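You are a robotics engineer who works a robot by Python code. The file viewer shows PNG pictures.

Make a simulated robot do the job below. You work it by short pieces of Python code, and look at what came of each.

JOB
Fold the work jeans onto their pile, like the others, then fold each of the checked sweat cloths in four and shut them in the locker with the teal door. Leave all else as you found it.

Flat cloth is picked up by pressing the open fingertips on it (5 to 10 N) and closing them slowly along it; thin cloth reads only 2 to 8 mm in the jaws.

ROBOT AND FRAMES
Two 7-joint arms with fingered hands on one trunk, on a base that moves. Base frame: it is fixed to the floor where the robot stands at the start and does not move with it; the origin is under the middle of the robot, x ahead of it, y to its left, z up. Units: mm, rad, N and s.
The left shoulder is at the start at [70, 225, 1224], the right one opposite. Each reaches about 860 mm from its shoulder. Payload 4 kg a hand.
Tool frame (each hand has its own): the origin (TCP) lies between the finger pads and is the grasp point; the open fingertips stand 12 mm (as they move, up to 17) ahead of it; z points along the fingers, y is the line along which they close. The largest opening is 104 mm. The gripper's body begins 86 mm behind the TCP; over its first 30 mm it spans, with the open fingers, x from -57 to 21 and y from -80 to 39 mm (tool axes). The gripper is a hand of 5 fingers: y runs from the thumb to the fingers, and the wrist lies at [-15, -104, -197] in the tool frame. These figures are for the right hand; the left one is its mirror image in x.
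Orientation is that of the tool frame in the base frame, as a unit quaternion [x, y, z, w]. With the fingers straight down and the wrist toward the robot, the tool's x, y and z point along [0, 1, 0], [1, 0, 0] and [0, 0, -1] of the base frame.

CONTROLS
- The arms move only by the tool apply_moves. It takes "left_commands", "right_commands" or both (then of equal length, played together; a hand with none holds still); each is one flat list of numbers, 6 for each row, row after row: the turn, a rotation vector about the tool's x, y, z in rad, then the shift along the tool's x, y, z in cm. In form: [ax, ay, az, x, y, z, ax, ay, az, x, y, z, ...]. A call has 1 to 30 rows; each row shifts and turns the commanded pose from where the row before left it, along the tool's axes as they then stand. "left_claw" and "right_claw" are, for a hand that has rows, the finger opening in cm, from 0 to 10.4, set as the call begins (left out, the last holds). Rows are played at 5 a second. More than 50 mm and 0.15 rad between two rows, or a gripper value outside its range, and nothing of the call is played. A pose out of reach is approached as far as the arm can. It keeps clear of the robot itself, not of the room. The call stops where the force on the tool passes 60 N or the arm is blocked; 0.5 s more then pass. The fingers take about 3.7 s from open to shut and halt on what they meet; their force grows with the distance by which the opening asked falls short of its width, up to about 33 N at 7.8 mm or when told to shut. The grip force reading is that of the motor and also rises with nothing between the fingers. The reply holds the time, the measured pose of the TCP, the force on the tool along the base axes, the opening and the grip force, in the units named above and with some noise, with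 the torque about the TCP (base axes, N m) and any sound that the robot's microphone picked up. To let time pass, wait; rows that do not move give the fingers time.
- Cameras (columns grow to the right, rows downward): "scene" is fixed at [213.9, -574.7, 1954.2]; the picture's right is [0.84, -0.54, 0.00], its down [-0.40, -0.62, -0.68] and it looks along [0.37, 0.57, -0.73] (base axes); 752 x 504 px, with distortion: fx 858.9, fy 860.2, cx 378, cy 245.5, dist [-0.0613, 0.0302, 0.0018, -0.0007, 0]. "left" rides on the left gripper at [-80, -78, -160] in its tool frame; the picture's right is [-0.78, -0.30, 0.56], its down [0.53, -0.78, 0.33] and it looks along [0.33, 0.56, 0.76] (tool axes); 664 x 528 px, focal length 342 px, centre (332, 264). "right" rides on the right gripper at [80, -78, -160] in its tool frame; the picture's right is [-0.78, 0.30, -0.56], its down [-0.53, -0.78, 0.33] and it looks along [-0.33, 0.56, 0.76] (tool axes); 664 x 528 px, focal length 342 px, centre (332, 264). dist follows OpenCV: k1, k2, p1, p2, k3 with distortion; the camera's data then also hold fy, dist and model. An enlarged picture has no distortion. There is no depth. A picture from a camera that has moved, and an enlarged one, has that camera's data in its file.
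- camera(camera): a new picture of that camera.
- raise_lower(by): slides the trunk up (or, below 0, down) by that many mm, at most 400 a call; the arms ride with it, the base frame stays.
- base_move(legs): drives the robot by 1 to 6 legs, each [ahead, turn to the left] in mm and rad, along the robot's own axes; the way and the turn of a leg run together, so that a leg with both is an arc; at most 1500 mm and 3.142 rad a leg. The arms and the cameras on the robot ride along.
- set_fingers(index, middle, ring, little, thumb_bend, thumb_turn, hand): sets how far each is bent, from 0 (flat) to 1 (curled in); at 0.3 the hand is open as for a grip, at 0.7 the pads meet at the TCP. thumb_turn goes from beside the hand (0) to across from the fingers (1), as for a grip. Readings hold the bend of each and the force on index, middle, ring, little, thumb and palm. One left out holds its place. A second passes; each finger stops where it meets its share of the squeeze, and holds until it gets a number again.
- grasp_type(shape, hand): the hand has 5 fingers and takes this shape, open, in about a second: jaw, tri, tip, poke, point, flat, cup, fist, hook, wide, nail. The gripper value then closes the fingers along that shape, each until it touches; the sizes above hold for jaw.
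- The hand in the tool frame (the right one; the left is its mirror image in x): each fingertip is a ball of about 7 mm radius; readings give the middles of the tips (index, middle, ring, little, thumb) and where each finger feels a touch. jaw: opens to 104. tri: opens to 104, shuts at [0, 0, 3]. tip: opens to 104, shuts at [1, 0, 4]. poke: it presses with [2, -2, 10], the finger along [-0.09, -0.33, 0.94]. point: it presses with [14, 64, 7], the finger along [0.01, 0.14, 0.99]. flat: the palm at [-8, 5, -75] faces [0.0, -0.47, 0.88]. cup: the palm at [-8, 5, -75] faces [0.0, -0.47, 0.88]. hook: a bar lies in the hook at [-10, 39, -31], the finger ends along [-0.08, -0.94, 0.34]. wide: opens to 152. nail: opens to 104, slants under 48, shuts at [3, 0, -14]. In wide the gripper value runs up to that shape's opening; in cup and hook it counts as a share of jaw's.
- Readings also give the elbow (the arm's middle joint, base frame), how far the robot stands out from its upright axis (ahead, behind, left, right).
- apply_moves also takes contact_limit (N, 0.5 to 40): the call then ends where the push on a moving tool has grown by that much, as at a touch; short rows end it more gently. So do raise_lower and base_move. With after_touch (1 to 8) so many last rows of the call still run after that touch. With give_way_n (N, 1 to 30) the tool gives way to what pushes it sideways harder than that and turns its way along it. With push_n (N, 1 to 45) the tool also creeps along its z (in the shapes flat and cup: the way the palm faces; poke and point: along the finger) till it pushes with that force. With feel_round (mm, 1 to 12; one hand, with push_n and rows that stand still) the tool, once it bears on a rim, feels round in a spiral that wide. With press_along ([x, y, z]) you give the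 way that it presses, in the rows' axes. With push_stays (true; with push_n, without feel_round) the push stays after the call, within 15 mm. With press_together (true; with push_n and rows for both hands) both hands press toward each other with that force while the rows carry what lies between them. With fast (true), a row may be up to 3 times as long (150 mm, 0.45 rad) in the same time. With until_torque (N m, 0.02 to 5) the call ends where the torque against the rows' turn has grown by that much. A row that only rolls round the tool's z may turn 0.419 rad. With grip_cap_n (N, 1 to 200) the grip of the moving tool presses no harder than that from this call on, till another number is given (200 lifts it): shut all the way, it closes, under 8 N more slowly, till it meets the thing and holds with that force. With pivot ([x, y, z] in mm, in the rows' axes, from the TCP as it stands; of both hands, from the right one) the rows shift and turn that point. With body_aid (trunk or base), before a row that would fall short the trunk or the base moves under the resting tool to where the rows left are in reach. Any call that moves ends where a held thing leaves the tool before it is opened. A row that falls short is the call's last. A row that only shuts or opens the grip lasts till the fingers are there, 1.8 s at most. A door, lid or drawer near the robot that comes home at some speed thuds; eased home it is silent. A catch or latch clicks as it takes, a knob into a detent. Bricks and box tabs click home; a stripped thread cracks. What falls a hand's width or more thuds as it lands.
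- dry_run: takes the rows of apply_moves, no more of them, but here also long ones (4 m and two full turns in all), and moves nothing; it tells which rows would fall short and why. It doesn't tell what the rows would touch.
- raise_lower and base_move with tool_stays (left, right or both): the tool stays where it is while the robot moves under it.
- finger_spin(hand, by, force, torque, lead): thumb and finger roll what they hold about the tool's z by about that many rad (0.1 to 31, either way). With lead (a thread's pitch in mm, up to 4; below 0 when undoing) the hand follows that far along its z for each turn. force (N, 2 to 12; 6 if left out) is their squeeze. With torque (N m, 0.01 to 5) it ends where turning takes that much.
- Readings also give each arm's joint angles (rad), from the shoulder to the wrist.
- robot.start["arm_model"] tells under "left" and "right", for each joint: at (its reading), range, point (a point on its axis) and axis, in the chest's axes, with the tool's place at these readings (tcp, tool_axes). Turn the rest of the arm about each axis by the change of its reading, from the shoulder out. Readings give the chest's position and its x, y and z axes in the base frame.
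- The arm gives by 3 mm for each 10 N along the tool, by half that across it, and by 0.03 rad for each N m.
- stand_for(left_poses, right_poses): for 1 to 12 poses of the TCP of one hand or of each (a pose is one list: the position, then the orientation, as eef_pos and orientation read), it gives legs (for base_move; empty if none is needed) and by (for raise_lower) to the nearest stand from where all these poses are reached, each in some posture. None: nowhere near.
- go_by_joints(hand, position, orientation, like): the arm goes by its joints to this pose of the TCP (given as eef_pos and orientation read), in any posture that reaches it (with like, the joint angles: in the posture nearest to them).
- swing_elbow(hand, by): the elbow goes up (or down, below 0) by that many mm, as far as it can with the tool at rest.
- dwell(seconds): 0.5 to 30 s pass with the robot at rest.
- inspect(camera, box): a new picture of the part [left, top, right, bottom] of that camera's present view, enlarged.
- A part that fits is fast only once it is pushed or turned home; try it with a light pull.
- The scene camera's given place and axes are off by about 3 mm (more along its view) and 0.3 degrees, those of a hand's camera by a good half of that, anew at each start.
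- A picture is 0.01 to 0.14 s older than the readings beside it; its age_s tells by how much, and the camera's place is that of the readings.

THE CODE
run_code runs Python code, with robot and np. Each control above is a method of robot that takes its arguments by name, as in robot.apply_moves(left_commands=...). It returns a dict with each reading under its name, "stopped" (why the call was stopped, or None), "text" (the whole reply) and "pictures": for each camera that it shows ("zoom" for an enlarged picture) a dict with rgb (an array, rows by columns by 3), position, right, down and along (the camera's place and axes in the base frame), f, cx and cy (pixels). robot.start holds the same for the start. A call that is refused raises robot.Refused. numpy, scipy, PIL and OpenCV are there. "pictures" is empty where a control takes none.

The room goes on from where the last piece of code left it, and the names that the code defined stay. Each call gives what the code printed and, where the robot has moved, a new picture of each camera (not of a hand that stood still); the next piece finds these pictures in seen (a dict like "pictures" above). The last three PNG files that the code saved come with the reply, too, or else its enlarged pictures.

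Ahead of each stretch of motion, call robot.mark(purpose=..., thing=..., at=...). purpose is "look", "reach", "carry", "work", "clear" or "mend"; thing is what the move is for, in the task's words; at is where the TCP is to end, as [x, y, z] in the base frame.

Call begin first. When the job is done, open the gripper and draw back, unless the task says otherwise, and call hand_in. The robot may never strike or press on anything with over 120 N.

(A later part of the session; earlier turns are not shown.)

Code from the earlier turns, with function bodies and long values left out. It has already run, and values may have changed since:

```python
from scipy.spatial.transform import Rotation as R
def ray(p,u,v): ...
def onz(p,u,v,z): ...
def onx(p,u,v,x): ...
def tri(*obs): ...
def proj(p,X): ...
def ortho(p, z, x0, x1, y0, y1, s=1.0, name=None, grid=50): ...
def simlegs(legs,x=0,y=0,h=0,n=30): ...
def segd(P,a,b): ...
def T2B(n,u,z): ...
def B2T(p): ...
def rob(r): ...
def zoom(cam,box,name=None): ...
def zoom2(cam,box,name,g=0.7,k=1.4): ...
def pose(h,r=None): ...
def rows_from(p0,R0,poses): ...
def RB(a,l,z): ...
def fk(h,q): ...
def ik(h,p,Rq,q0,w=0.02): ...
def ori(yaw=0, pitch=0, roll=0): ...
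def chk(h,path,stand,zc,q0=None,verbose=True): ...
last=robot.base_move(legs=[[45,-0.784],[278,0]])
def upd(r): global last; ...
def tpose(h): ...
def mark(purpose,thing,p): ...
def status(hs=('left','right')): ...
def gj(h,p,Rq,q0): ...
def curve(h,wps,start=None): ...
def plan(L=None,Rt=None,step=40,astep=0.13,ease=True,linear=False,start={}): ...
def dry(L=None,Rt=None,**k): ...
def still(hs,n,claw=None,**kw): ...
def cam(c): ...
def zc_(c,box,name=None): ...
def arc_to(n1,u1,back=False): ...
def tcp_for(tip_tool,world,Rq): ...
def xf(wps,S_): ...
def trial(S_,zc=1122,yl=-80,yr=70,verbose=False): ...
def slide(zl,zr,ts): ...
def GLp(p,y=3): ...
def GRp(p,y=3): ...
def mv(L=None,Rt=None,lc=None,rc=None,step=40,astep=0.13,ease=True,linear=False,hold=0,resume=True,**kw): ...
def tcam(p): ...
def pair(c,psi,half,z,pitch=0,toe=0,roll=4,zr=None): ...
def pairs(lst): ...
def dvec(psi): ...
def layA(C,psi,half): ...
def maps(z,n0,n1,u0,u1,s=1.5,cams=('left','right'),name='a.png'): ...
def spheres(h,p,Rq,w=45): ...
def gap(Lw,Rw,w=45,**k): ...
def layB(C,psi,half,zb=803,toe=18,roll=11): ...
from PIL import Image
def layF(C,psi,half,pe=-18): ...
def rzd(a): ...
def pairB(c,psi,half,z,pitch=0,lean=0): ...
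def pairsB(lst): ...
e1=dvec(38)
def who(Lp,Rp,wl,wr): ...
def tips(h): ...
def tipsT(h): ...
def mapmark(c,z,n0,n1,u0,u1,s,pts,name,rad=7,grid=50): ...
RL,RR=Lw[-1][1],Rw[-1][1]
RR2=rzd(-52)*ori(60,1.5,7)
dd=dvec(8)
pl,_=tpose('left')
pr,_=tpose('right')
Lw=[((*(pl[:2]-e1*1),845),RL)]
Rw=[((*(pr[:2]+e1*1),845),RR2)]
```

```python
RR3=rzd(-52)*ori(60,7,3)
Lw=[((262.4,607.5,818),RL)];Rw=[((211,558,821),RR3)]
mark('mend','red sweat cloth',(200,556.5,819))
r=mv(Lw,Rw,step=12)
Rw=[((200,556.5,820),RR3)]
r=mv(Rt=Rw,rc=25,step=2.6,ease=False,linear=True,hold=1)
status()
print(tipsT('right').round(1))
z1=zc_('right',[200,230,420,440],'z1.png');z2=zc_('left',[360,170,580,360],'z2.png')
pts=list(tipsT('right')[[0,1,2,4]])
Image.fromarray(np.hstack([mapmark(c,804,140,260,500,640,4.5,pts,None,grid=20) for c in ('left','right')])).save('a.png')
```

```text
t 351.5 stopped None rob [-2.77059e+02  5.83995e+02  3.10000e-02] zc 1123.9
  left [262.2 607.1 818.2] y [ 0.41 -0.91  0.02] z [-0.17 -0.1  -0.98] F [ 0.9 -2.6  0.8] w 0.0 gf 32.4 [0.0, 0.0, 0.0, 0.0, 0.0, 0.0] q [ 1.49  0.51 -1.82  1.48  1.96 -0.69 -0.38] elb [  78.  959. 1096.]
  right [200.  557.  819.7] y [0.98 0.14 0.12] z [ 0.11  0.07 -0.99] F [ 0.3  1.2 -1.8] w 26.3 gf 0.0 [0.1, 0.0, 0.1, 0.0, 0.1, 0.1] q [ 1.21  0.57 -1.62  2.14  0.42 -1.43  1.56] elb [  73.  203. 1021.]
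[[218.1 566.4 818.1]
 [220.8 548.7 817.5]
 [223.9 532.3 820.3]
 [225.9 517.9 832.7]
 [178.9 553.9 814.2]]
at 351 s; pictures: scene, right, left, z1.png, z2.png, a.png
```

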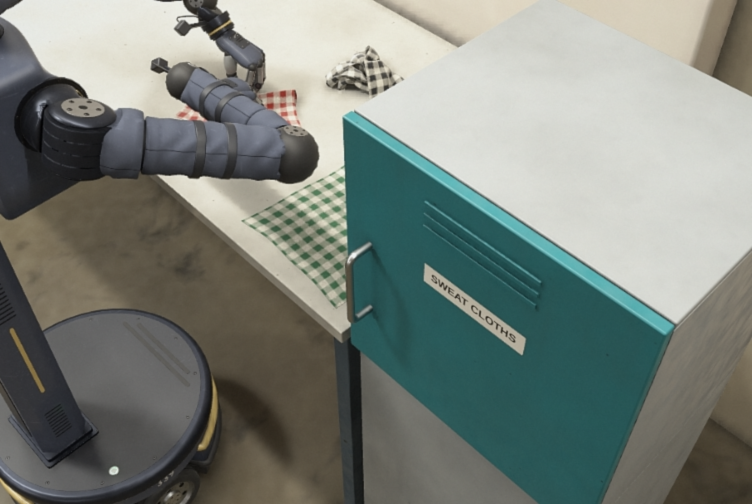

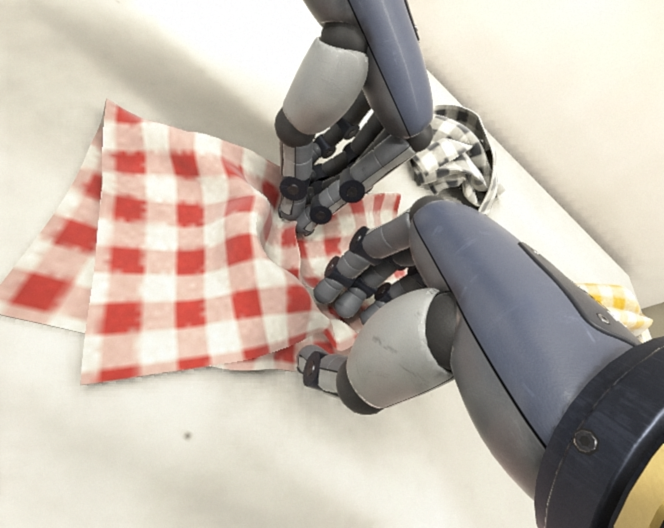

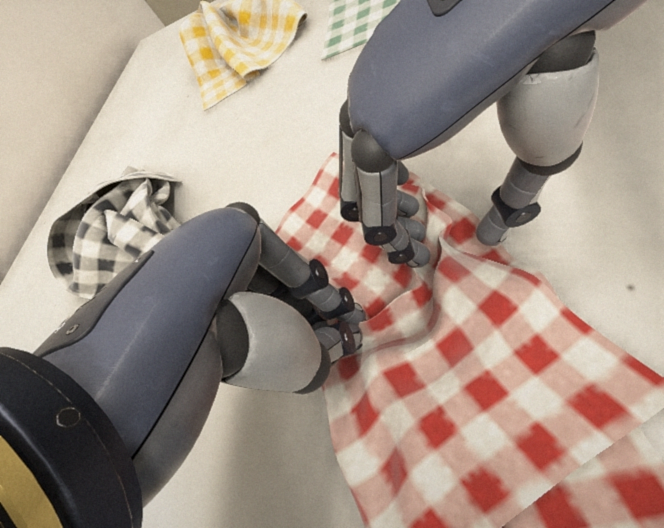

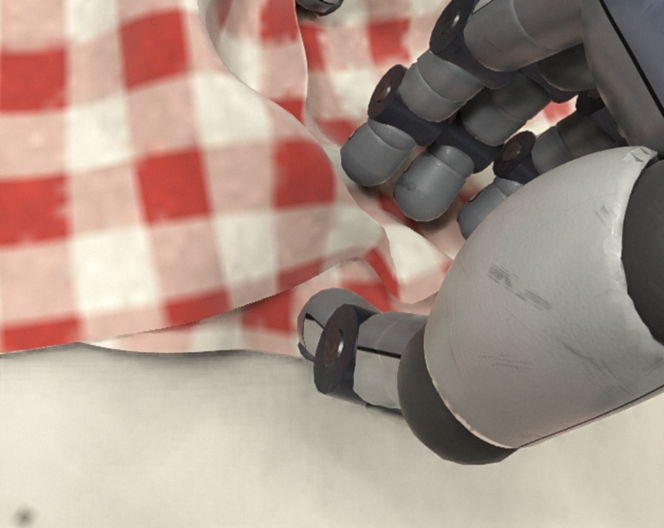

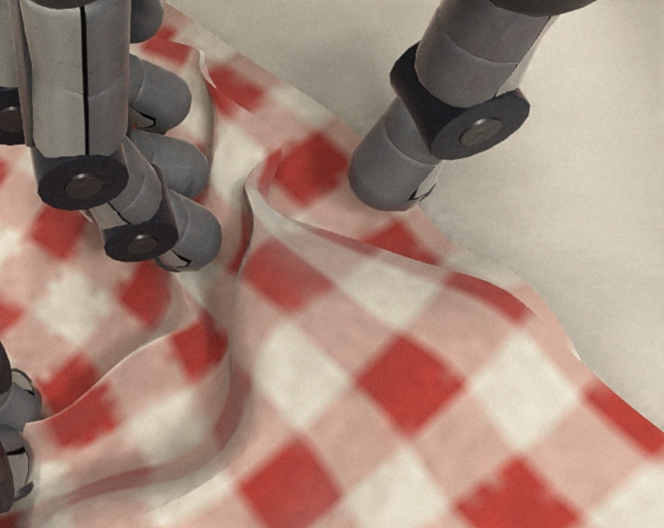

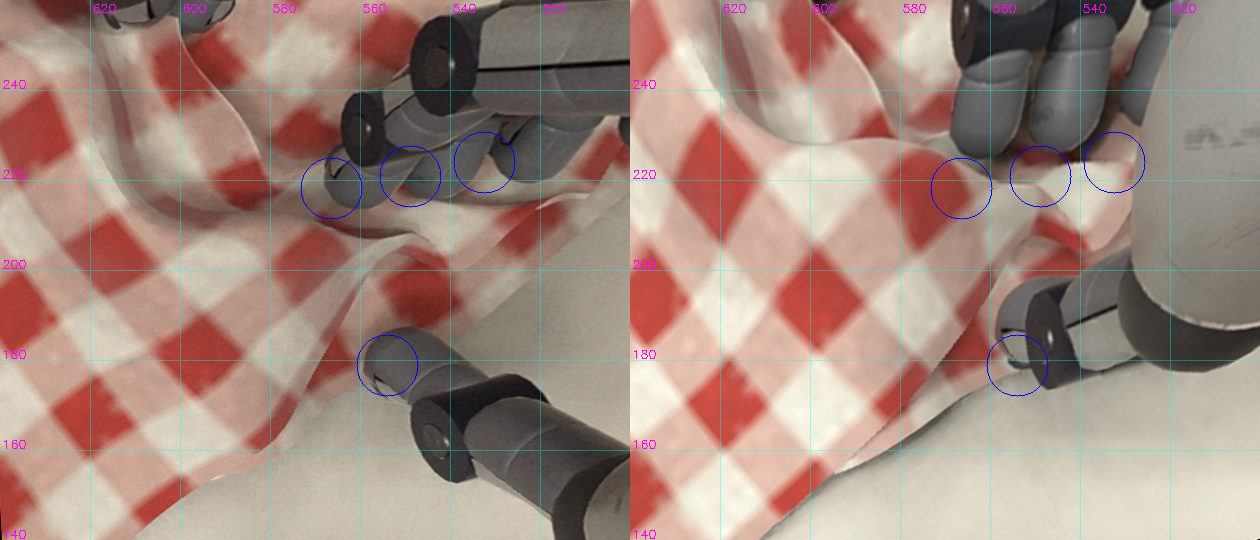

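```python
mark('mend','red sweat cloth',(214,559.5,814))
r=mv(Rt=[((206.5,558.8,819.5),RR3)],step=7)
r=still(['right'],6,push_n=6.5)
print(tipsT('right').round(1))
z1=zc_('left',[360,170,580,360],'z1.png')
pr,_=tpose('right')
r=mv(Rt=[((*(pr[:2]+dd*5),pr[2]-1),RR3)],rc=13,step=1.7,ease=False,linear=True,hold=2,push_n=6.5)
status(['right']);print(tipsT('right').round(1))
z2=zc_('left',[360,170,580,360],'z2.png');z3=zc_('right',[200,230,420,440],'z3.png')
```

```text
[[225.4 569.5 813.7]
 [228.  551.8 813.1]
 [231.  535.3 815.8]
 [232.9 520.9 828.2]
 [188.2 557.2 810.3]]
t 354.9 stopped None rob [-2.77059e+02  5.83995e+02  3.10000e-02] zc 1124.1
  right [213.2 560.4 811.5] y [0.98 0.13 0.12] z [ 0.12  0.06 -0.99] F [-1.2 -0.7  8.7] w 9.5 gf 2.3 [0.1, 0.0, 0.0, 0.1, 0.0, 0.0] q [ 1.2   0.55 -1.62  2.08  0.4  -1.41  1.54] elb [  75.  209. 1016.]
[[223.6 567.7 810.3]
 [224.7 550.9 809.4]
 [224.5 533.8 809.8]
 [226.8 519.2 822.2]
 [207.1 559.4 809.5]]
at 355 s; pictures: scene, right, z1.png, z2.png, z3.png
```

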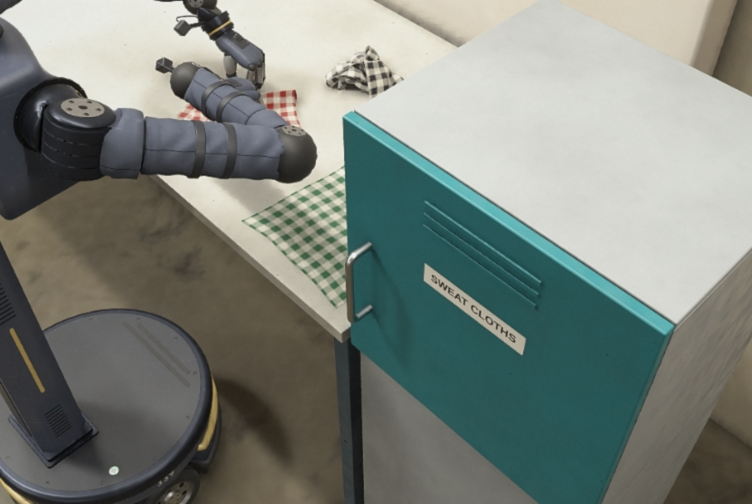

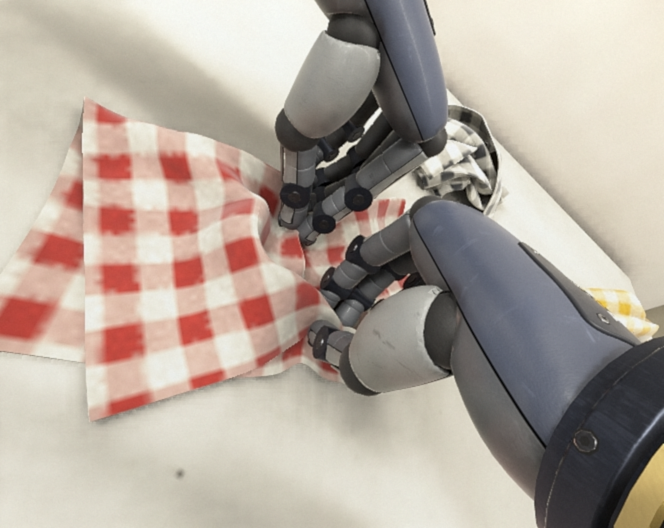

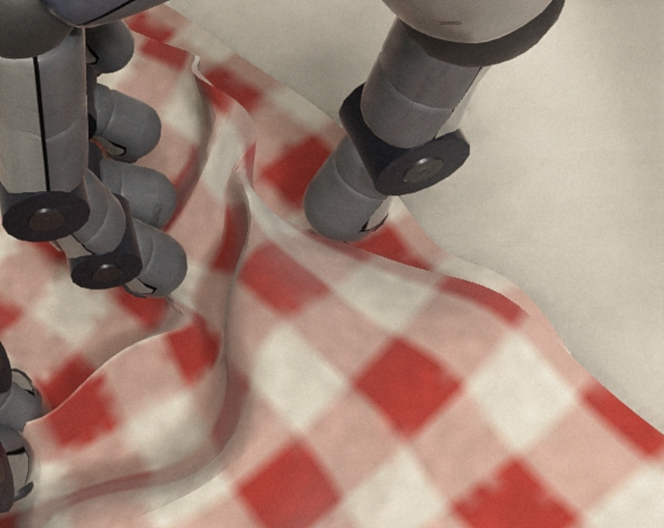

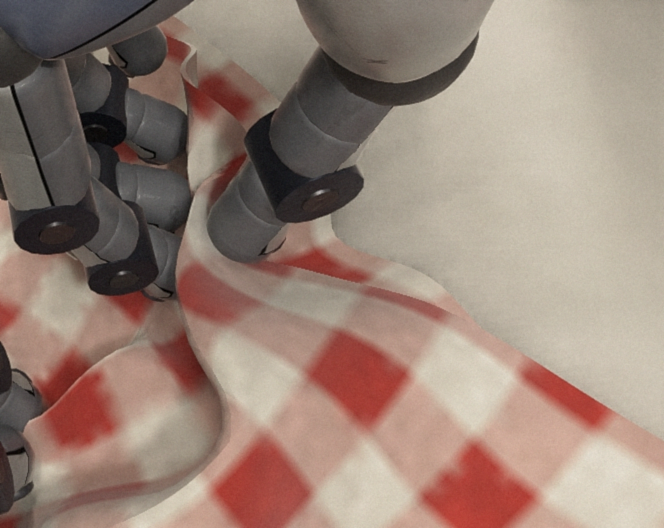

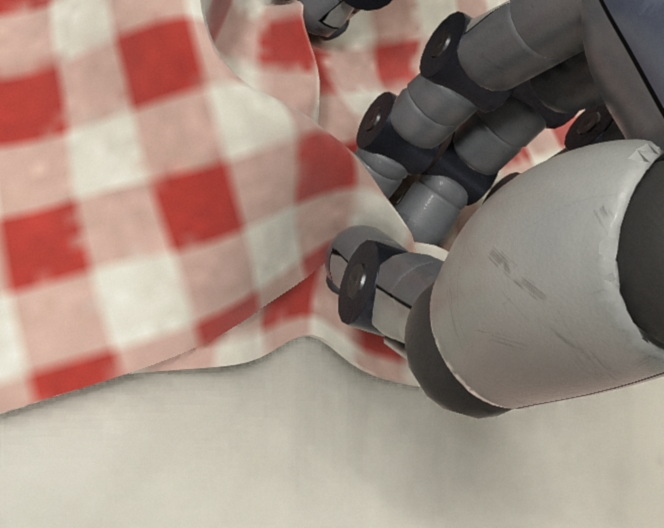

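```python
pr,_=tpose('right')
r=mv(Rt=[((*(pr[:2]+dd*3),pr[2]-1),RR3)],rc=0,step=1.5,ease=False,linear=True,hold=5,push_n=7.5)
status(['right']);print(tipsT('right').round(1))
pl,_=tpose('left');pr,_=tpose('right')
Lw=[((*(pl[:2]),850),RL)];Rw=[((*(pr[:2]),848),RR3)]
mark('work','red sweat cloth',Rw[-1][0])
r=mv(Lw,Rw,step=9)
status()
z1=zc_('right',[150,210,450,460],'z1.png');z2=zc_('left',[300,130,620,420],'z2.png')
```

```text
t 356.8 stopped None rob [-2.77059e+02  5.83995e+02  3.10000e-02] zc 1124.0
  right [216.4 560.4 811.5] y [0.98 0.14 0.13] z [ 0.12  0.07 -0.99] F [-2.  -1.1  8.9] w 4.5 gf 32.7 [0.0, 0.1, 0.0, 0.0, 0.1, 0.1] q [ 1.2   0.55 -1.61  2.07  0.41 -1.39  1.53] elb [  74.  208. 1016.]
[[225.2 568.6 809. ]
 [226.6 551.4 808.7]
 [224.3 532.9 810. ]
 [227.2 517.5 821.7]
 [214.9 561.2 812.5]]
t 358.5 stopped None rob [-2.77059e+02  5.83995e+02  3.10000e-02] zc 1124.3
  left [262.8 607.2 849.4] y [ 0.41 -0.91  0.01] z [-0.17 -0.09 -0.98] F [ 0.3 -2.1 -0.6] w 0.0 gf 32.7 [0.0, 0.0, 0.1, 0.0, 0.0, 0.0] q [ 1.56  0.52 -1.81  1.51  1.99 -0.73 -0.35] elb [  79.  961. 1115.]
  right [216.3 560.7 843.6] y [0.98 0.14 0.12] z [ 0.11  0.07 -0.99] F [ 0.4  0.8 -1.5] w 1.6 gf 33.2 [0.0, 0.0, 0.0, 0.1, 0.1, 0.0] q [ 1.24  0.55 -1.56  2.11  0.49 -1.45  1.51] elb [  79.  208. 1031.]
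at 359 s; pictures: scene, right, left, z1.png, z2.png
```

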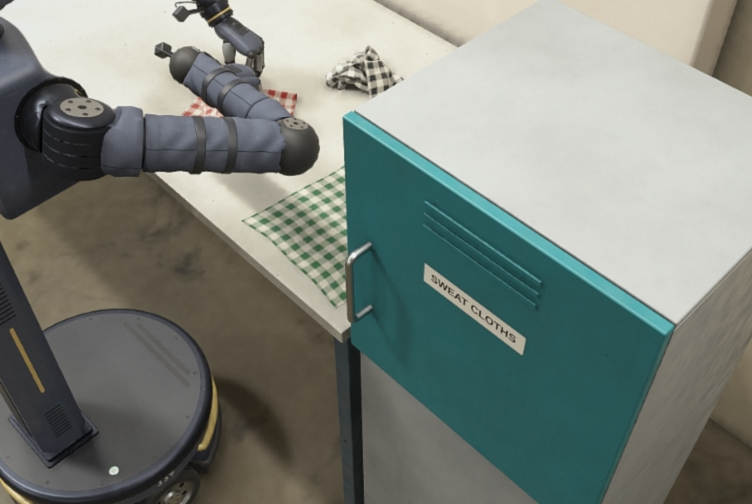

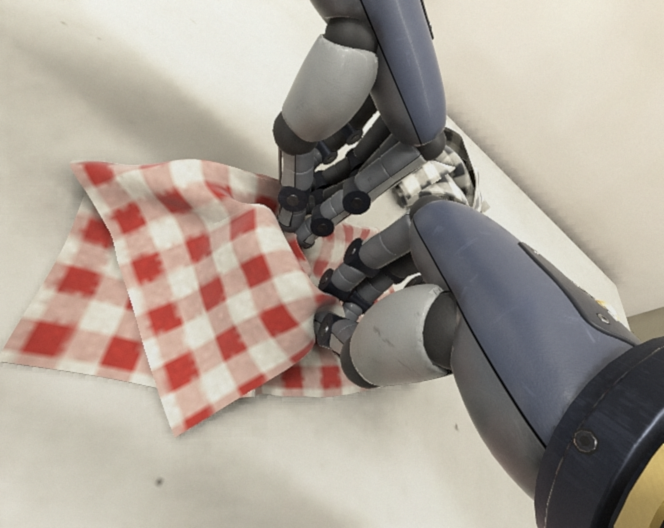

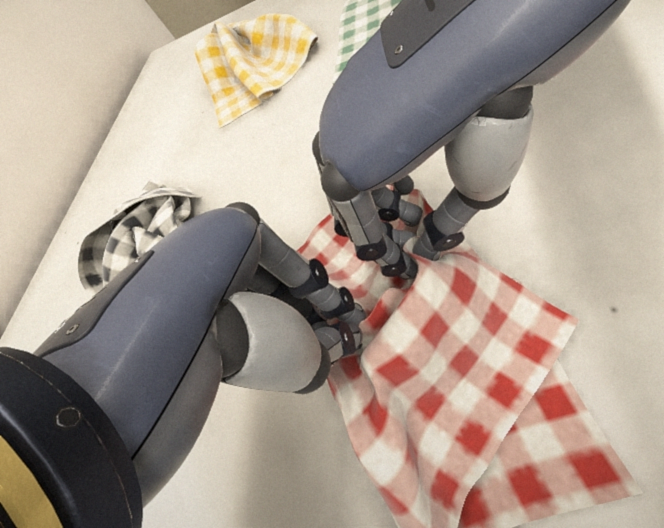

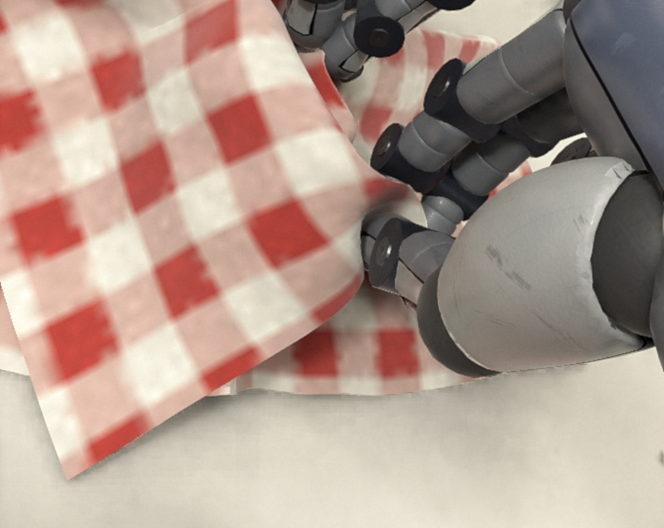

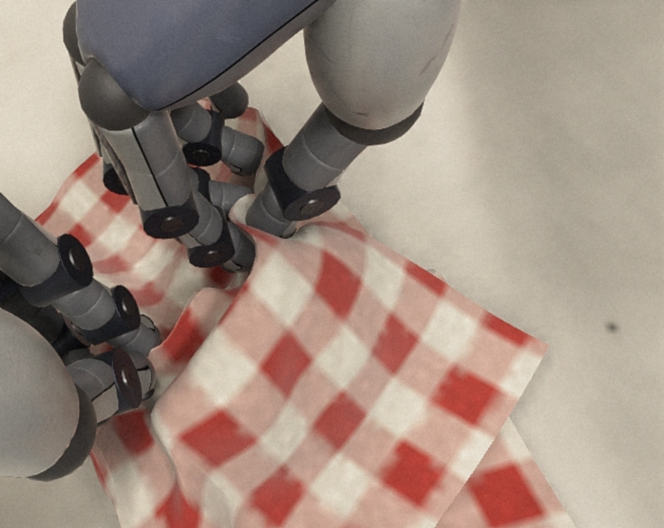

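```python
mark('mend','red sweat cloth',(200,548,824))
r=mv([((264,608,822),RL)],[((200,548,824),RR3)],step=12)
r=mv([((264,608,824),RL)],[((196,545,826),RR3)],lc=26,rc=30,step=2,hold=3)
Lw=[((262,615,860),RL),((190,660,915),ori(5,2,-6))];Rw=[((195,540,860),RR3),((250,455,915),ori(38,2,4))]
dry(Lw,Rw);print(gap(Lw,Rw,40))
mark('mend','red sweat cloth',Rw[-1][0])
r=mv(Lw,Rw,lc=40,rc=40,step=30)
status()
maps(806,50,420,390,780,1.8,('left','right'),'a.png')
```

```text
12 rows: ['every row is in reach']
28
t 365.8 stopped None rob [-2.77059e+02  5.83995e+02  3.10000e-02] zc 1124.4
  left [189.5 660.  914.8] y [0.99 0.09 0.04] z [ 0.05 -0.1  -0.99] F [ 3.2 -1.1 -1.1] w 39.4 gf 0.0 [0.1, 0.0, 0.0, 0.0, 0.0, 0.0] q [ 1.93  0.56 -2.02  2.25  0.92 -1.26  1.96] elb [  56.  973. 1219.]
  right [250.4 454.9 914.8] y [0.79 0.61 0.04] z [-0.01  0.08 -1.  ] F [-0.9  1.6 -1.1] w 41.4 gf 0.1 [0.1, 0.1, 0.0, 0.0, 0.0, 0.0] q [ 1.43  0.96 -1.45  2.    1.25 -0.95  0.49] elb [  10.  103. 1097.]
at 366 s; pictures: scene, right, left, a.png
```

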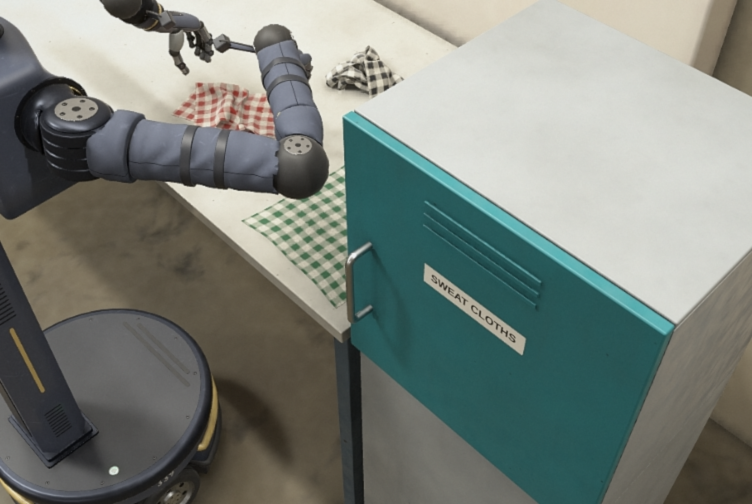

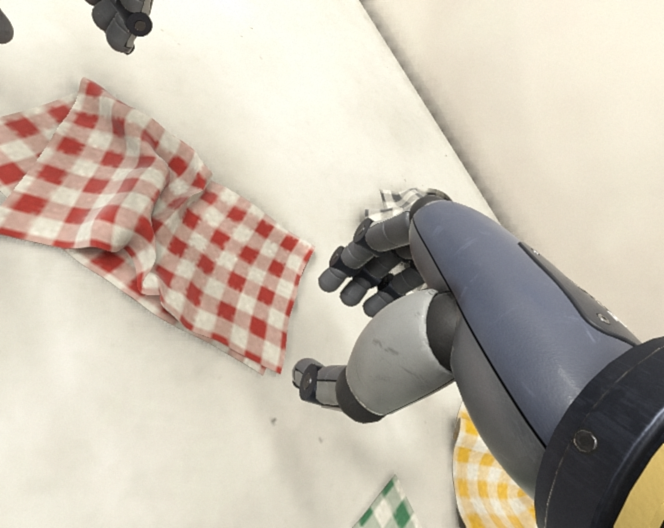

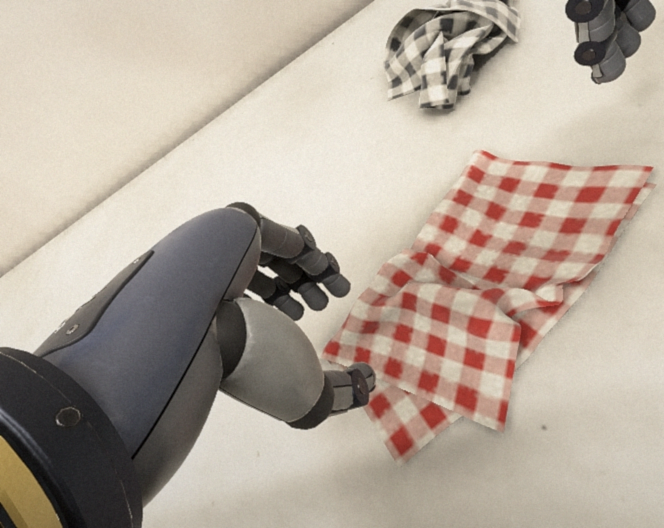

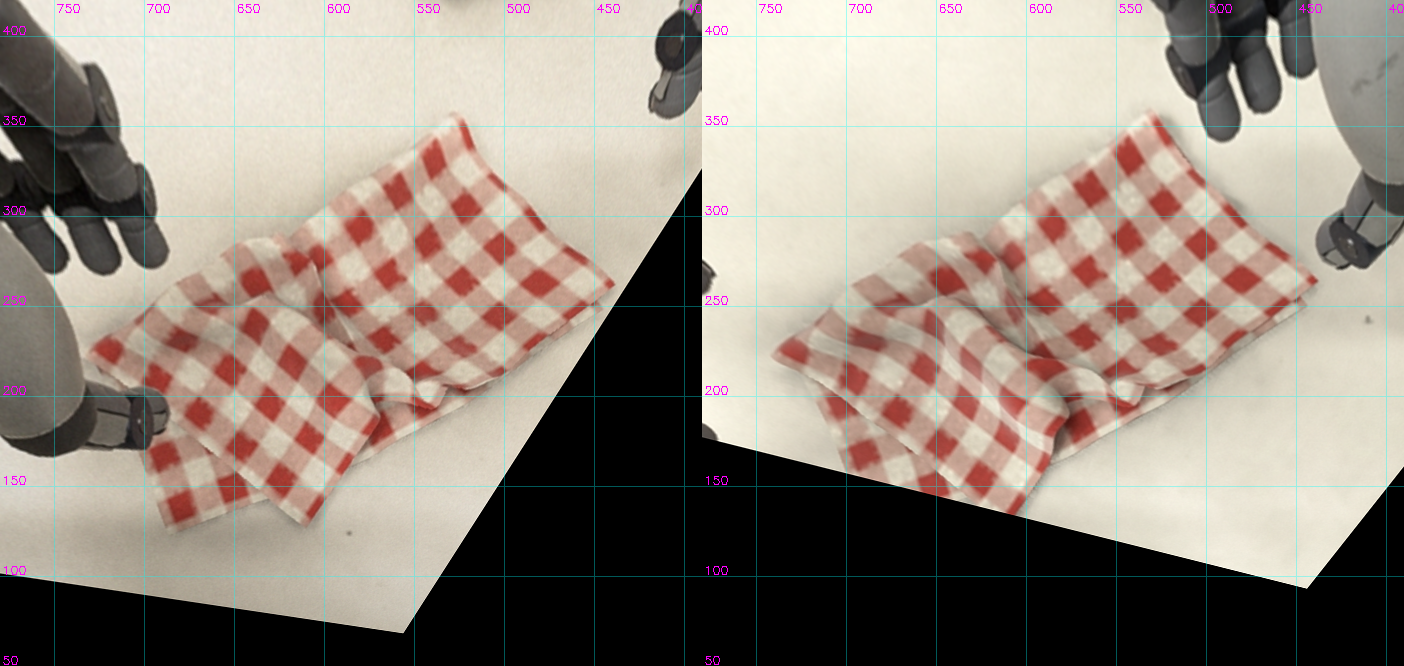

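```python
am=robot.start['arm_model'];print([np.round(j['range'],2).tolist() for j in am['left']['joints']] if 'joints' in am['left'] else am['left'].keys())
def zlay(uc,half=114):
    return [((-35,uc),0,half,1010,0,8),((60,uc),0,half,990,-5,8),((118,uc),0,half,955,-10,8),((146,uc),0,half,912,-10,8),((85,uc),0,half,888,5,8),((30,uc),0,half,852,15,8),((0,uc),0,half,824,20,8)]
def Bpose(u,z,tilt=0,pr=66,nl=80,nr=-18,dzr=-8):
    G=R.from_euler('x',-tilt,degrees=True)
    return ((nl,u,z),G*ori(-90,1,-6)),((nr,u,z+dzr),G*ori(0,pr,0))
UC=500
Lz,Rz_=pairs(zlay(UC))
seqB=[(UC,813,0),(UC+20,960,0),(655,950,5),(700,900,12),(755,852,22),(795,828,28)]
LB=[Bpose(*s)[0] for s in seqB];RB=[Bpose(*s)[1] for s in seqB]
print(LB[-1][1].apply([0,0,1]).round(2))
for n0,u0,zc in [(-480,600,1124),(-480,650,1124),(-450,650,1200)]:
    print('stand',n0,u0,zc)
    chk('left',Lz[::3]+[((40,560,880),ori(-45,5,-6))]+LB,(n0,u0,0),zc)
    chk('right',Rz_[::3]+[((-40,440,850),ori(0,45,0))]+RB,(n0,u0,0),zc)
```

```text
dict_keys(['at', 'range', 'point', 'axis', 'slides', 'tcp', 'tool_axes'])
[-0.1  -0.48 -0.87]
stand -480 600 1124
[ -35.  614. 1010.] 0.0 0.0 [ 2.09  0.48 -1.8   2.18  1.3  -1.26  1.66] elb [-146.  961. 1269.]
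[146. 614. 912.] 0.0 0.0 [ 1.75  0.3  -1.85  1.37  1.41 -1.06  1.04] elb [ -93.  903. 1175.]
[  0. 614. 824.] 0.0 0.0 [ 1.37  0.48 -1.92  2.17  0.15 -1.44  1.86] elb [-116.  961. 1058.]
[ 40 560 880] 0.0 0.0 [ 1.54  0.49 -1.71  1.83  1.09 -0.78  0.78] elb [-111.  964. 1111.]
[ 80 500 813] 0.1 0.0 [ 1.24  0.09 -1.34  1.    1.72 -1.12 -0.79] elb [ -97.  834. 1020.]
[ 80 520 960] 0.0 0.0 [ 1.45  0.16 -1.26  1.13  1.81 -1.3  -0.63] elb [ -83.  859. 1092.]
[ 80 655 950] 0.0 0.0 [ 1.34  0.51 -1.16  1.33  1.91 -1.35 -0.79] elb [-119.  971. 1065.]
[ 80 700 900] 0.0 0.0 [ 1.18  0.62 -1.1   1.32  1.99 -1.3  -1.  ] elb [-149. 1003. 1028.]
[ 80 755 852] 0.0 0.0 [ 1.01  0.69 -0.99  1.19  2.14 -1.34 -1.3 ] elb [-180. 1023.  993.]
[ 80 795 828] 0.0 0.0 [ 0.94  0.7  -0.93  1.03  2.23 -1.44 -1.49] elb [-190. 1025.  980.]
[ -35.  386. 1010.] 0.0 0.0 [ 1.64  1.2  -1.33  2.33  1.29 -1.37  1.04] elb [-274.   74. 1138.]
[146. 386. 912.] 0.0 0.0 [ 1.48  0.78 -1.44  1.51  1.28 -1.21  0.65] elb [-162.  157. 1105.]
[  0. 386. 824.] 0.0 0.0 [ 0.91  1.23 -1.44  2.31  0.07 -0.91  1.46] elb [-306.   71. 1046.]
[-40 440 850] 0.0 0.0 [ 0.61  0.95 -1.54  2.41 -0.79 -1.48  1.63] elb [-289.  119.  954.]
[-18 500 805] 0.0 0.0 [ 0.56  0.65 -1.67  1.96 -1.29 -1.58  1.85] elb [-267.  192.  889.]
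[-18 520 952] 0.0 0.0 [ 0.73  0.63 -1.56  2.35 -1.07 -1.63  1.44] elb [-226.  195.  917.]
[-18 655 942] 0.0 0.0 [ 0.73  0.18 -1.59  2.04 -1.08 -1.71  1.24] elb [-190.  336.  880.]
[-18 700 892] 0.0 0.0 [ 0.7   0.06 -1.66  1.81 -1.11 -1.68  1.25] elb [-198.  375.  871.]
[-18 755 844] 0.0 0.0 [ 0.67 -0.1  -1.71  1.52 -1.1  -1.64  1.22] elb [-209.  428.  867.]
[-18 795 820] 0.0 0.0 [ 0.65 -0.23 -1.74  1.3  -1.09 -1.59  1.2 ] elb [-221.  470.  870.]
stand -480 650 1124
[ -35.  614. 1010.] 0.0 0.0 [ 2.06  0.32 -1.76  2.07  1.3  -1.3   1.72] elb [-127.  960. 1271.]
[146. 614. 912.] 0.0 0.0 [ 1.72  0.17 -1.82  1.26  1.4  -1.1   1.07] elb [ -85.  910. 1169.]
[  0. 614. 824.] 0.0 0.0 [ 1.41  0.3  -1.94  2.07  0.22 -1.48  1.92] elb [ -95.  955. 1064.]
[ 40 560 880] 0.0 0.0 [ 1.54  0.35 -1.72  1.74  1.06 -0.8   0.86] elb [ -93.  969. 1113.]
[ 80 500 813] 0.1 0.0 [ 1.24 -0.07 -1.31  0.83  1.68 -1.12 -0.8 ] elb [ -99.  832. 1022.]
[ 80 520 960] 0.0 0.0 [ 1.46  0.01 -1.23  0.99  1.75 -1.3  -0.62] elb [ -81.  860. 1093.]
[ 80 655 950] 0.0 0.0 [ 1.34  0.39 -1.14  1.3   1.84 -1.33 -0.72] elb [-105.  985. 1060.]
[ 80 700 900] 0.0 0.0 [ 1.17  0.52 -1.08  1.32  1.91 -1.27 -0.92] elb [-134. 1024. 1019.]
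[ 80 755 852] 0.0 0.0 [ 0.99  0.61 -0.96  1.24  2.05 -1.29 -1.21] elb [-169. 1050.  981.]
[ 80 795 828] 0.0 0.0 [ 0.91  0.63 -0.89  1.11  2.15 -1.37 -1.4 ] elb [-185. 1058.  966.]
[ -35.  386. 1010.] 0.0 0.0 [ 1.62  1.36 -1.31  2.3   1.35 -1.3   0.86] elb [-322.  106. 1133.]
[146. 386. 912.] 0.0 0.0 [ 1.47  0.87 -1.43  1.49  1.33 -1.19  0.53] elb [-183.  186. 1105.]
[  0. 386. 824.] 0.0 0.0 [ 0.93  1.37 -1.47  2.27  0.08 -0.72  1.47] elb [-342.  105. 1076.]
[-40 440 850] 0.0 0.0 [ 0.62  1.14 -1.54  2.43 -0.81 -1.36  1.76] elb [-320.  133.  998.]
[-18 500 805] 0.0 0.0 [ 0.53  0.8  -1.65  2.   -1.32 -1.53  1.94] elb [-287.  203.  912.]
[-18 520 952] 0.0 0.0 [ 0.71  0.83 -1.54  2.42 -1.07 -1.56  1.55] elb [-256.  195.  944.]
[-18 655 942] 0.0 0.0 [ 0.72  0.34 -1.57  2.17 -1.09 -1.67  1.26] elb [-201.  334.  885.]
[-18 700 892] 0.0 0.0 [ 0.69  0.22 -1.64  1.95 -1.13 -1.66  1.25] elb [-204.  374.  871.]
[-18 755 844] 0.0 0.0 [ 0.66  0.05 -1.7   1.68 -1.13 -1.63  1.2 ] elb [-209.  427.  861.]
[-18 795 820] 0.0 0.0 [ 0.64 -0.07 -1.73  1.49 -1.12 -1.6   1.17] elb [-216.  468.  860.]
stand -450 650 1200
[ -35.  614. 1010.] 0.0 0.0 [ 1.95  0.26 -1.88  2.19  1.09 -1.3   1.94] elb [ -77.  942. 1314.]
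[146. 614. 912.] 0.0 0.0 [ 1.64  0.18 -1.92  1.38  1.26 -1.    1.25] elb [ -53.  916. 1216.]
[  0. 614. 824.] 0.0 0.0 [ 1.28  0.24 -2.1   2.    0.05 -1.5   2.06] elb [ -71.  935. 1098.]
[ 40 560 880] 0.0 0.0 [ 1.84  0.11 -2.33  1.78  0.57 -0.41  1.75] elb [ -59.  897. 1274.]
[ 80 500 813] 0.1 0.0 [ 1.59 -0.24 -2.54  0.89  0.11  0.63  1.75] elb [ -62.  784. 1189.]
[ 80 520 960] 0.0 0.0 [ 1.96 -0.14 -2.48  1.17  0.15  0.7   1.86] elb [ -74.  817. 1310.]
[ 80 655 950] 0.0 0.0 [ 1.97  0.25 -2.48  1.43  0.1   0.69  1.61] elb [ -77.  944. 1312.]
[ 80 700 900] 0.0 0.0 [ 1.8   0.42 -2.43  1.41  0.1   0.71  1.4 ] elb [ -78.  998. 1256.]
[ 80 755 852] 0.0 0.0 [ 1.58  0.57 -2.33  1.26  0.14  0.89  1.15] elb [ -95. 1041. 1189.]
[ 80 795 828] 0.0 0.0 [ 1.44  0.62 -2.28  1.1   0.19  1.07  1.03] elb [-107. 1054. 1152.]
[ -35.  386. 1010.] 0.0 0.0 [ 1.45  1.47 -1.42  2.44  1.12 -1.13  0.95] elb [-326.   99. 1196.]
[146. 386. 912.] 0.0 0.0 [ 1.35  0.93 -1.49  1.6   1.22 -1.04  0.63] elb [-172.  172. 1155.]
[  0. 386. 824.] 0.1 0.0 [ 0.69  1.32 -1.48  2.19 -0.31 -0.71  1.72] elb [-314.  111. 1122.]
[-40 440 850] 0.0 0.0 [ 0.4   1.07 -1.55  2.25 -1.05 -1.36  1.9 ] elb [-311.  145. 1038.]
[-18 500 805] 0.0 0.0 [ 0.37  0.71 -1.62  1.77 -1.46 -1.55  2.09] elb [-287.  225.  954.]
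[-18 520 952] 0.0 0.0 [ 0.48  0.81 -1.56  2.26 -1.31 -1.53  1.68] elb [-269.  200.  986.]
[-18 655 942] 0.0 0.0 [ 0.48  0.36 -1.58  2.03 -1.32 -1.58  1.39] elb [-233.  328.  920.]
[-18 700 892] 0.0 0.0 [ 0.46  0.22 -1.62  1.78 -1.34 -1.57  1.39] elb [-236.  373.  907.]
[-18 755 844] 0.0 0.0 [ 0.44  0.04 -1.66  1.49 -1.35 -1.55  1.34] elb [-241.  432.  901.]
[-18 795 820] 0.0 0.0 [ 0.43 -0.1  -1.68  1.27 -1.34 -1.52  1.32] elb [-247.  477.  902.]
at 366 s; pictures: none, as the robot has not moved
```

```python
print(np.round(am['left']['range'],2).tolist())
RLc=ori(44,1,-4);RRc=ori(45,1,4)
pLc=np.array([128,610.])+36*dvec(53)+21*dvec(-36);pRc=np.array([262,439.])+36*dvec(41)+21*dvec(126)
Lw=[((*pLc,850),RLc),((*pLc,818),RLc)];Rw=[((*pRc,850),RRc),((*pRc,818),RRc)]
dry(Lw,Rw);print(gap(Lw,Rw,40),pLc,pRc)
chk('left',Lw,rob(last),1124)
```

```text
[[-1.15, 2.97], [-0.4, 2.57], [-2.57, 2.57], [0.03, 2.51], [-2.86, 2.86], [-2.01, 2.01], [-3.0, 3.0]]
7 rows: ['every row is in reach']
4 [166.65469772 626.40738806] [276.82605459 479.60748193]
[167. 626. 850.] 0.0 0.0 [ 1.74  0.15 -1.99  2.    1.17 -1.68  2.64] elb [ 110.  852. 1172.]
[167. 626. 818.] 0.0 0.0 [ 1.68  0.13 -2.04  1.97  1.1  -1.66  2.67] elb [ 113.  846. 1152.]
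at 366 s; pictures: scene
```

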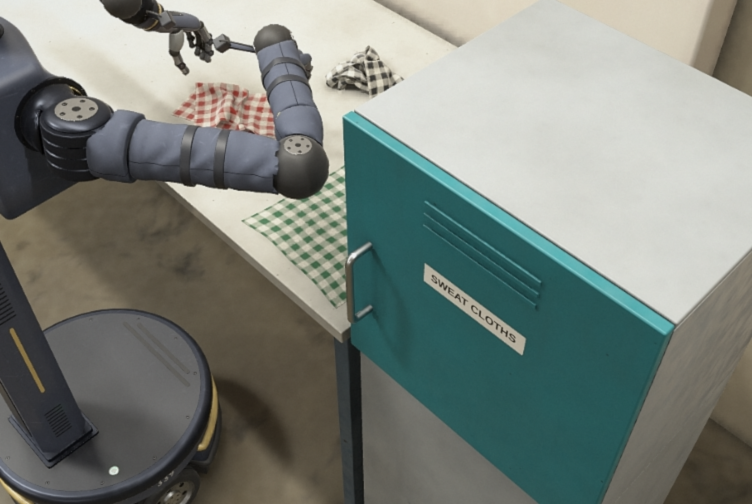

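```python
RLc=ori(36,1,-5);RRc=ori(52,1,5)
pLc=pLc+dvec(-36)*2;pRc=pRc+dvec(126)*2
Lw=[((*pLc,850),RLc),((*pLc,818),RLc)];Rw=[((*pRc,850),RRc),((*pRc,818),RRc)]
g=gap(Lw,Rw,40);print(g)
if g>20:
    mark('mend','red sweat cloth',(*pRc,814))
    r=mv(Lw[:1],Rw[:1],lc=37,rc=37,step=25)
    r=mv(Lw[1:],Rw[1:],step=12,push_n=6.5,hold=5)
    status()
    z1=zc_('right',[200,230,450,440],'z1.png');z2=zc_('left',[230,230,480,440],'z2.png')
```

```text
28
t 369.5 stopped None rob [-2.77059e+02  5.83995e+02  3.10000e-02] zc 1124.3
  left [167.1 626.4 826.7] y [0.81 0.59 0.01] z [ 0.06 -0.06 -1.  ] F [ 3.3 -0.4  3.9] w 37.3 gf 0.0 [0.1, 0.0, 0.1, 0.1, 0.0, 0.0] q [ 1.68  0.21 -2.02  2.05  1.   -1.63  2.56] elb [ 110.  867. 1151.]
  right [274.6 482.2 814. ] y [0.62 0.79 0.02] z [-0.05  0.06 -1.  ] F [-1.2  0.   6.3] w 37.7 gf 0.0 [0.2, 0.1, 0.0, 0.1, 0.0, 0.1] q [ 1.25  0.8  -1.5   1.71  1.39 -0.79  0.04] elb [  37.  140. 1049.]
at 370 s; pictures: scene, right, left, z1.png, z2.png
```

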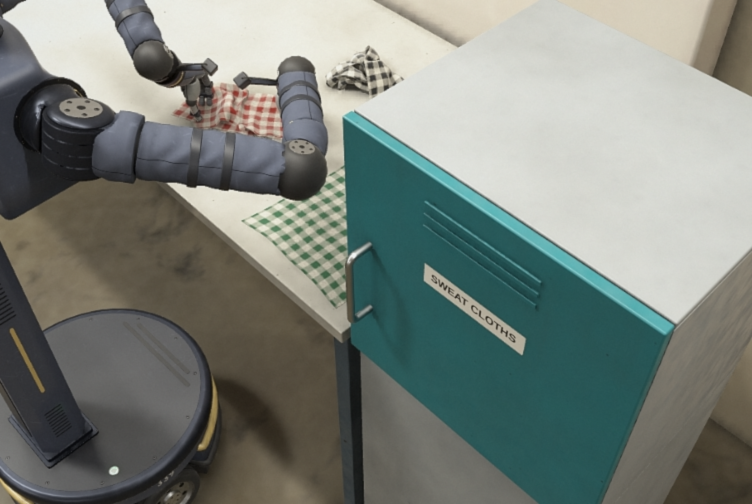

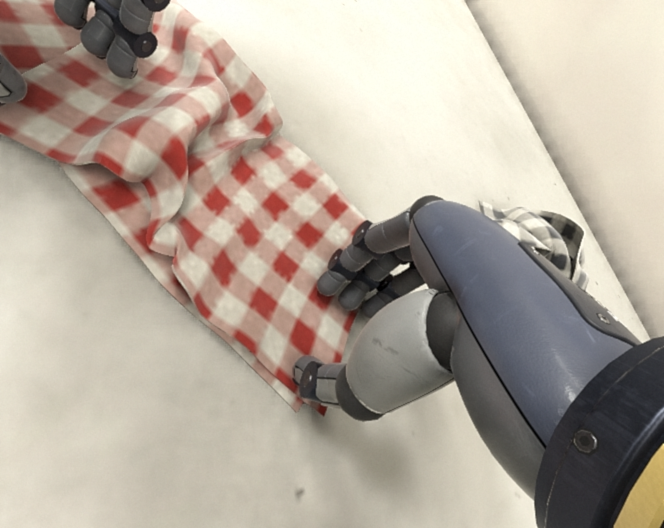

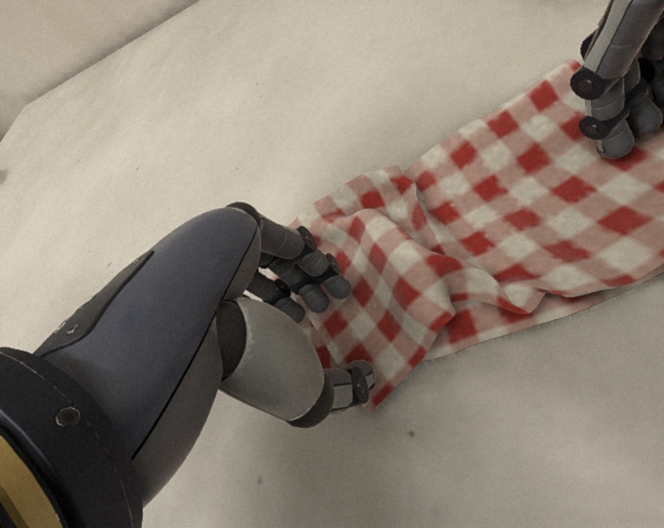

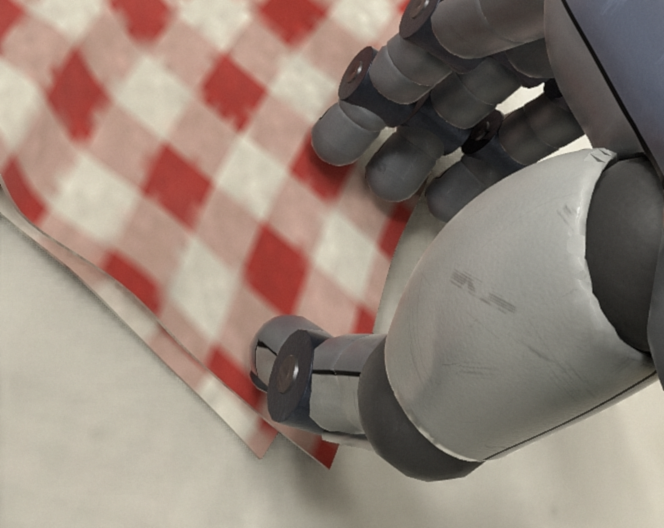

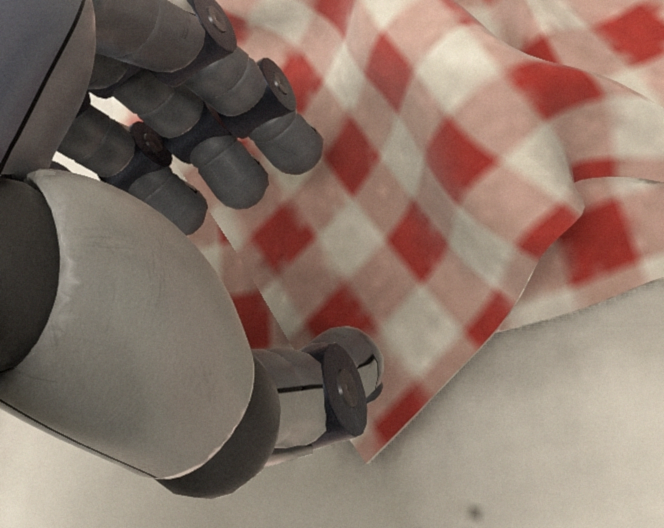

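```python
pl,_=tpose('left')
r=mv(L=[((*pLc,815),RLc)],step=6)
status(['left'])
r=still(['left','right'],4,push_n=6.5)
status()
if tpose('left')[0][2]<816:
    mark('work','red sweat cloth',(*pRc,814))
    r=still(['left','right'],9,claw=0,push_n=6.5)
    status()
z1=zc_('right',[200,230,450,440],'z1.png');z2=zc_('left',[230,230,480,440],'z2.png')
```

```text
t 370.3 stopped None rob [-2.77059e+02  5.83995e+02  3.10000e-02] zc 1124.3
  left [167.9 625.  814.6] y [0.81 0.59 0.02] z [ 0.06 -0.06 -1.  ] F [ 1.2 -0.3  3.7] w 37.3 gf 0.0 [0.0, 0.1, 0.0, 0.0, 0.0, 0.0] q [ 1.65  0.2  -2.04  2.04  0.97 -1.62  2.57] elb [ 112.  864. 1142.]
t 371.6 stopped None rob [-2.77059e+02  5.83995e+02  3.10000e-02] zc 1124.4
  left [168.5 624.5 813.4] y [0.81 0.59 0.02] z [ 0.07 -0.06 -1.  ] F [ 0.9 -0.2  4.7] w 37.4 gf 0.1 [0.1, 0.1, 0.0, 0.0, 0.0, 0.1] q [ 1.65  0.2  -2.04  2.03  0.97 -1.62  2.57] elb [ 112.  863. 1141.]
  right [274.5 482.  814.5] y [0.62 0.79 0.02] z [-0.05  0.06 -1.  ] F [-1.4  0.2  7.6] w 35.2 gf 0.0 [0.0, 0.0, 0.0, 0.1, 0.0, 0.0] q [ 1.25  0.8  -1.5   1.71  1.38 -0.78  0.04] elb [  37.  140. 1049.]
t 375.4 stopped None rob [-2.77059e+02  5.83995e+02  3.10000e-02] zc 1124.3
  left [168.6 624.  813.4] y [0.81 0.59 0.02] z [ 0.07 -0.06 -1.  ] F [ 0.9 -1.6  7.1] w 0.0 gf 33.1 [0.0, 0.0, 0.0, 0.0, 0.1, 0.1] q [ 1.65  0.2  -2.04  2.03  0.96 -1.62  2.57] elb [ 112.  864. 1140.]
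  right [274.5 482.1 814.3] y [0.62 0.79 0.02] z [-0.06  0.07 -1.  ] F [-0.1 -0.4  6.3] w 0.0 gf 32.7 [0.1, 0.0, 0.0, 0.1, 0.0, 0.1] q [ 1.25  0.8  -1.49  1.71  1.39 -0.78  0.04] elb [  37.  140. 1049.]
at 375 s; pictures: scene, right, left, z1.png, z2.png
```

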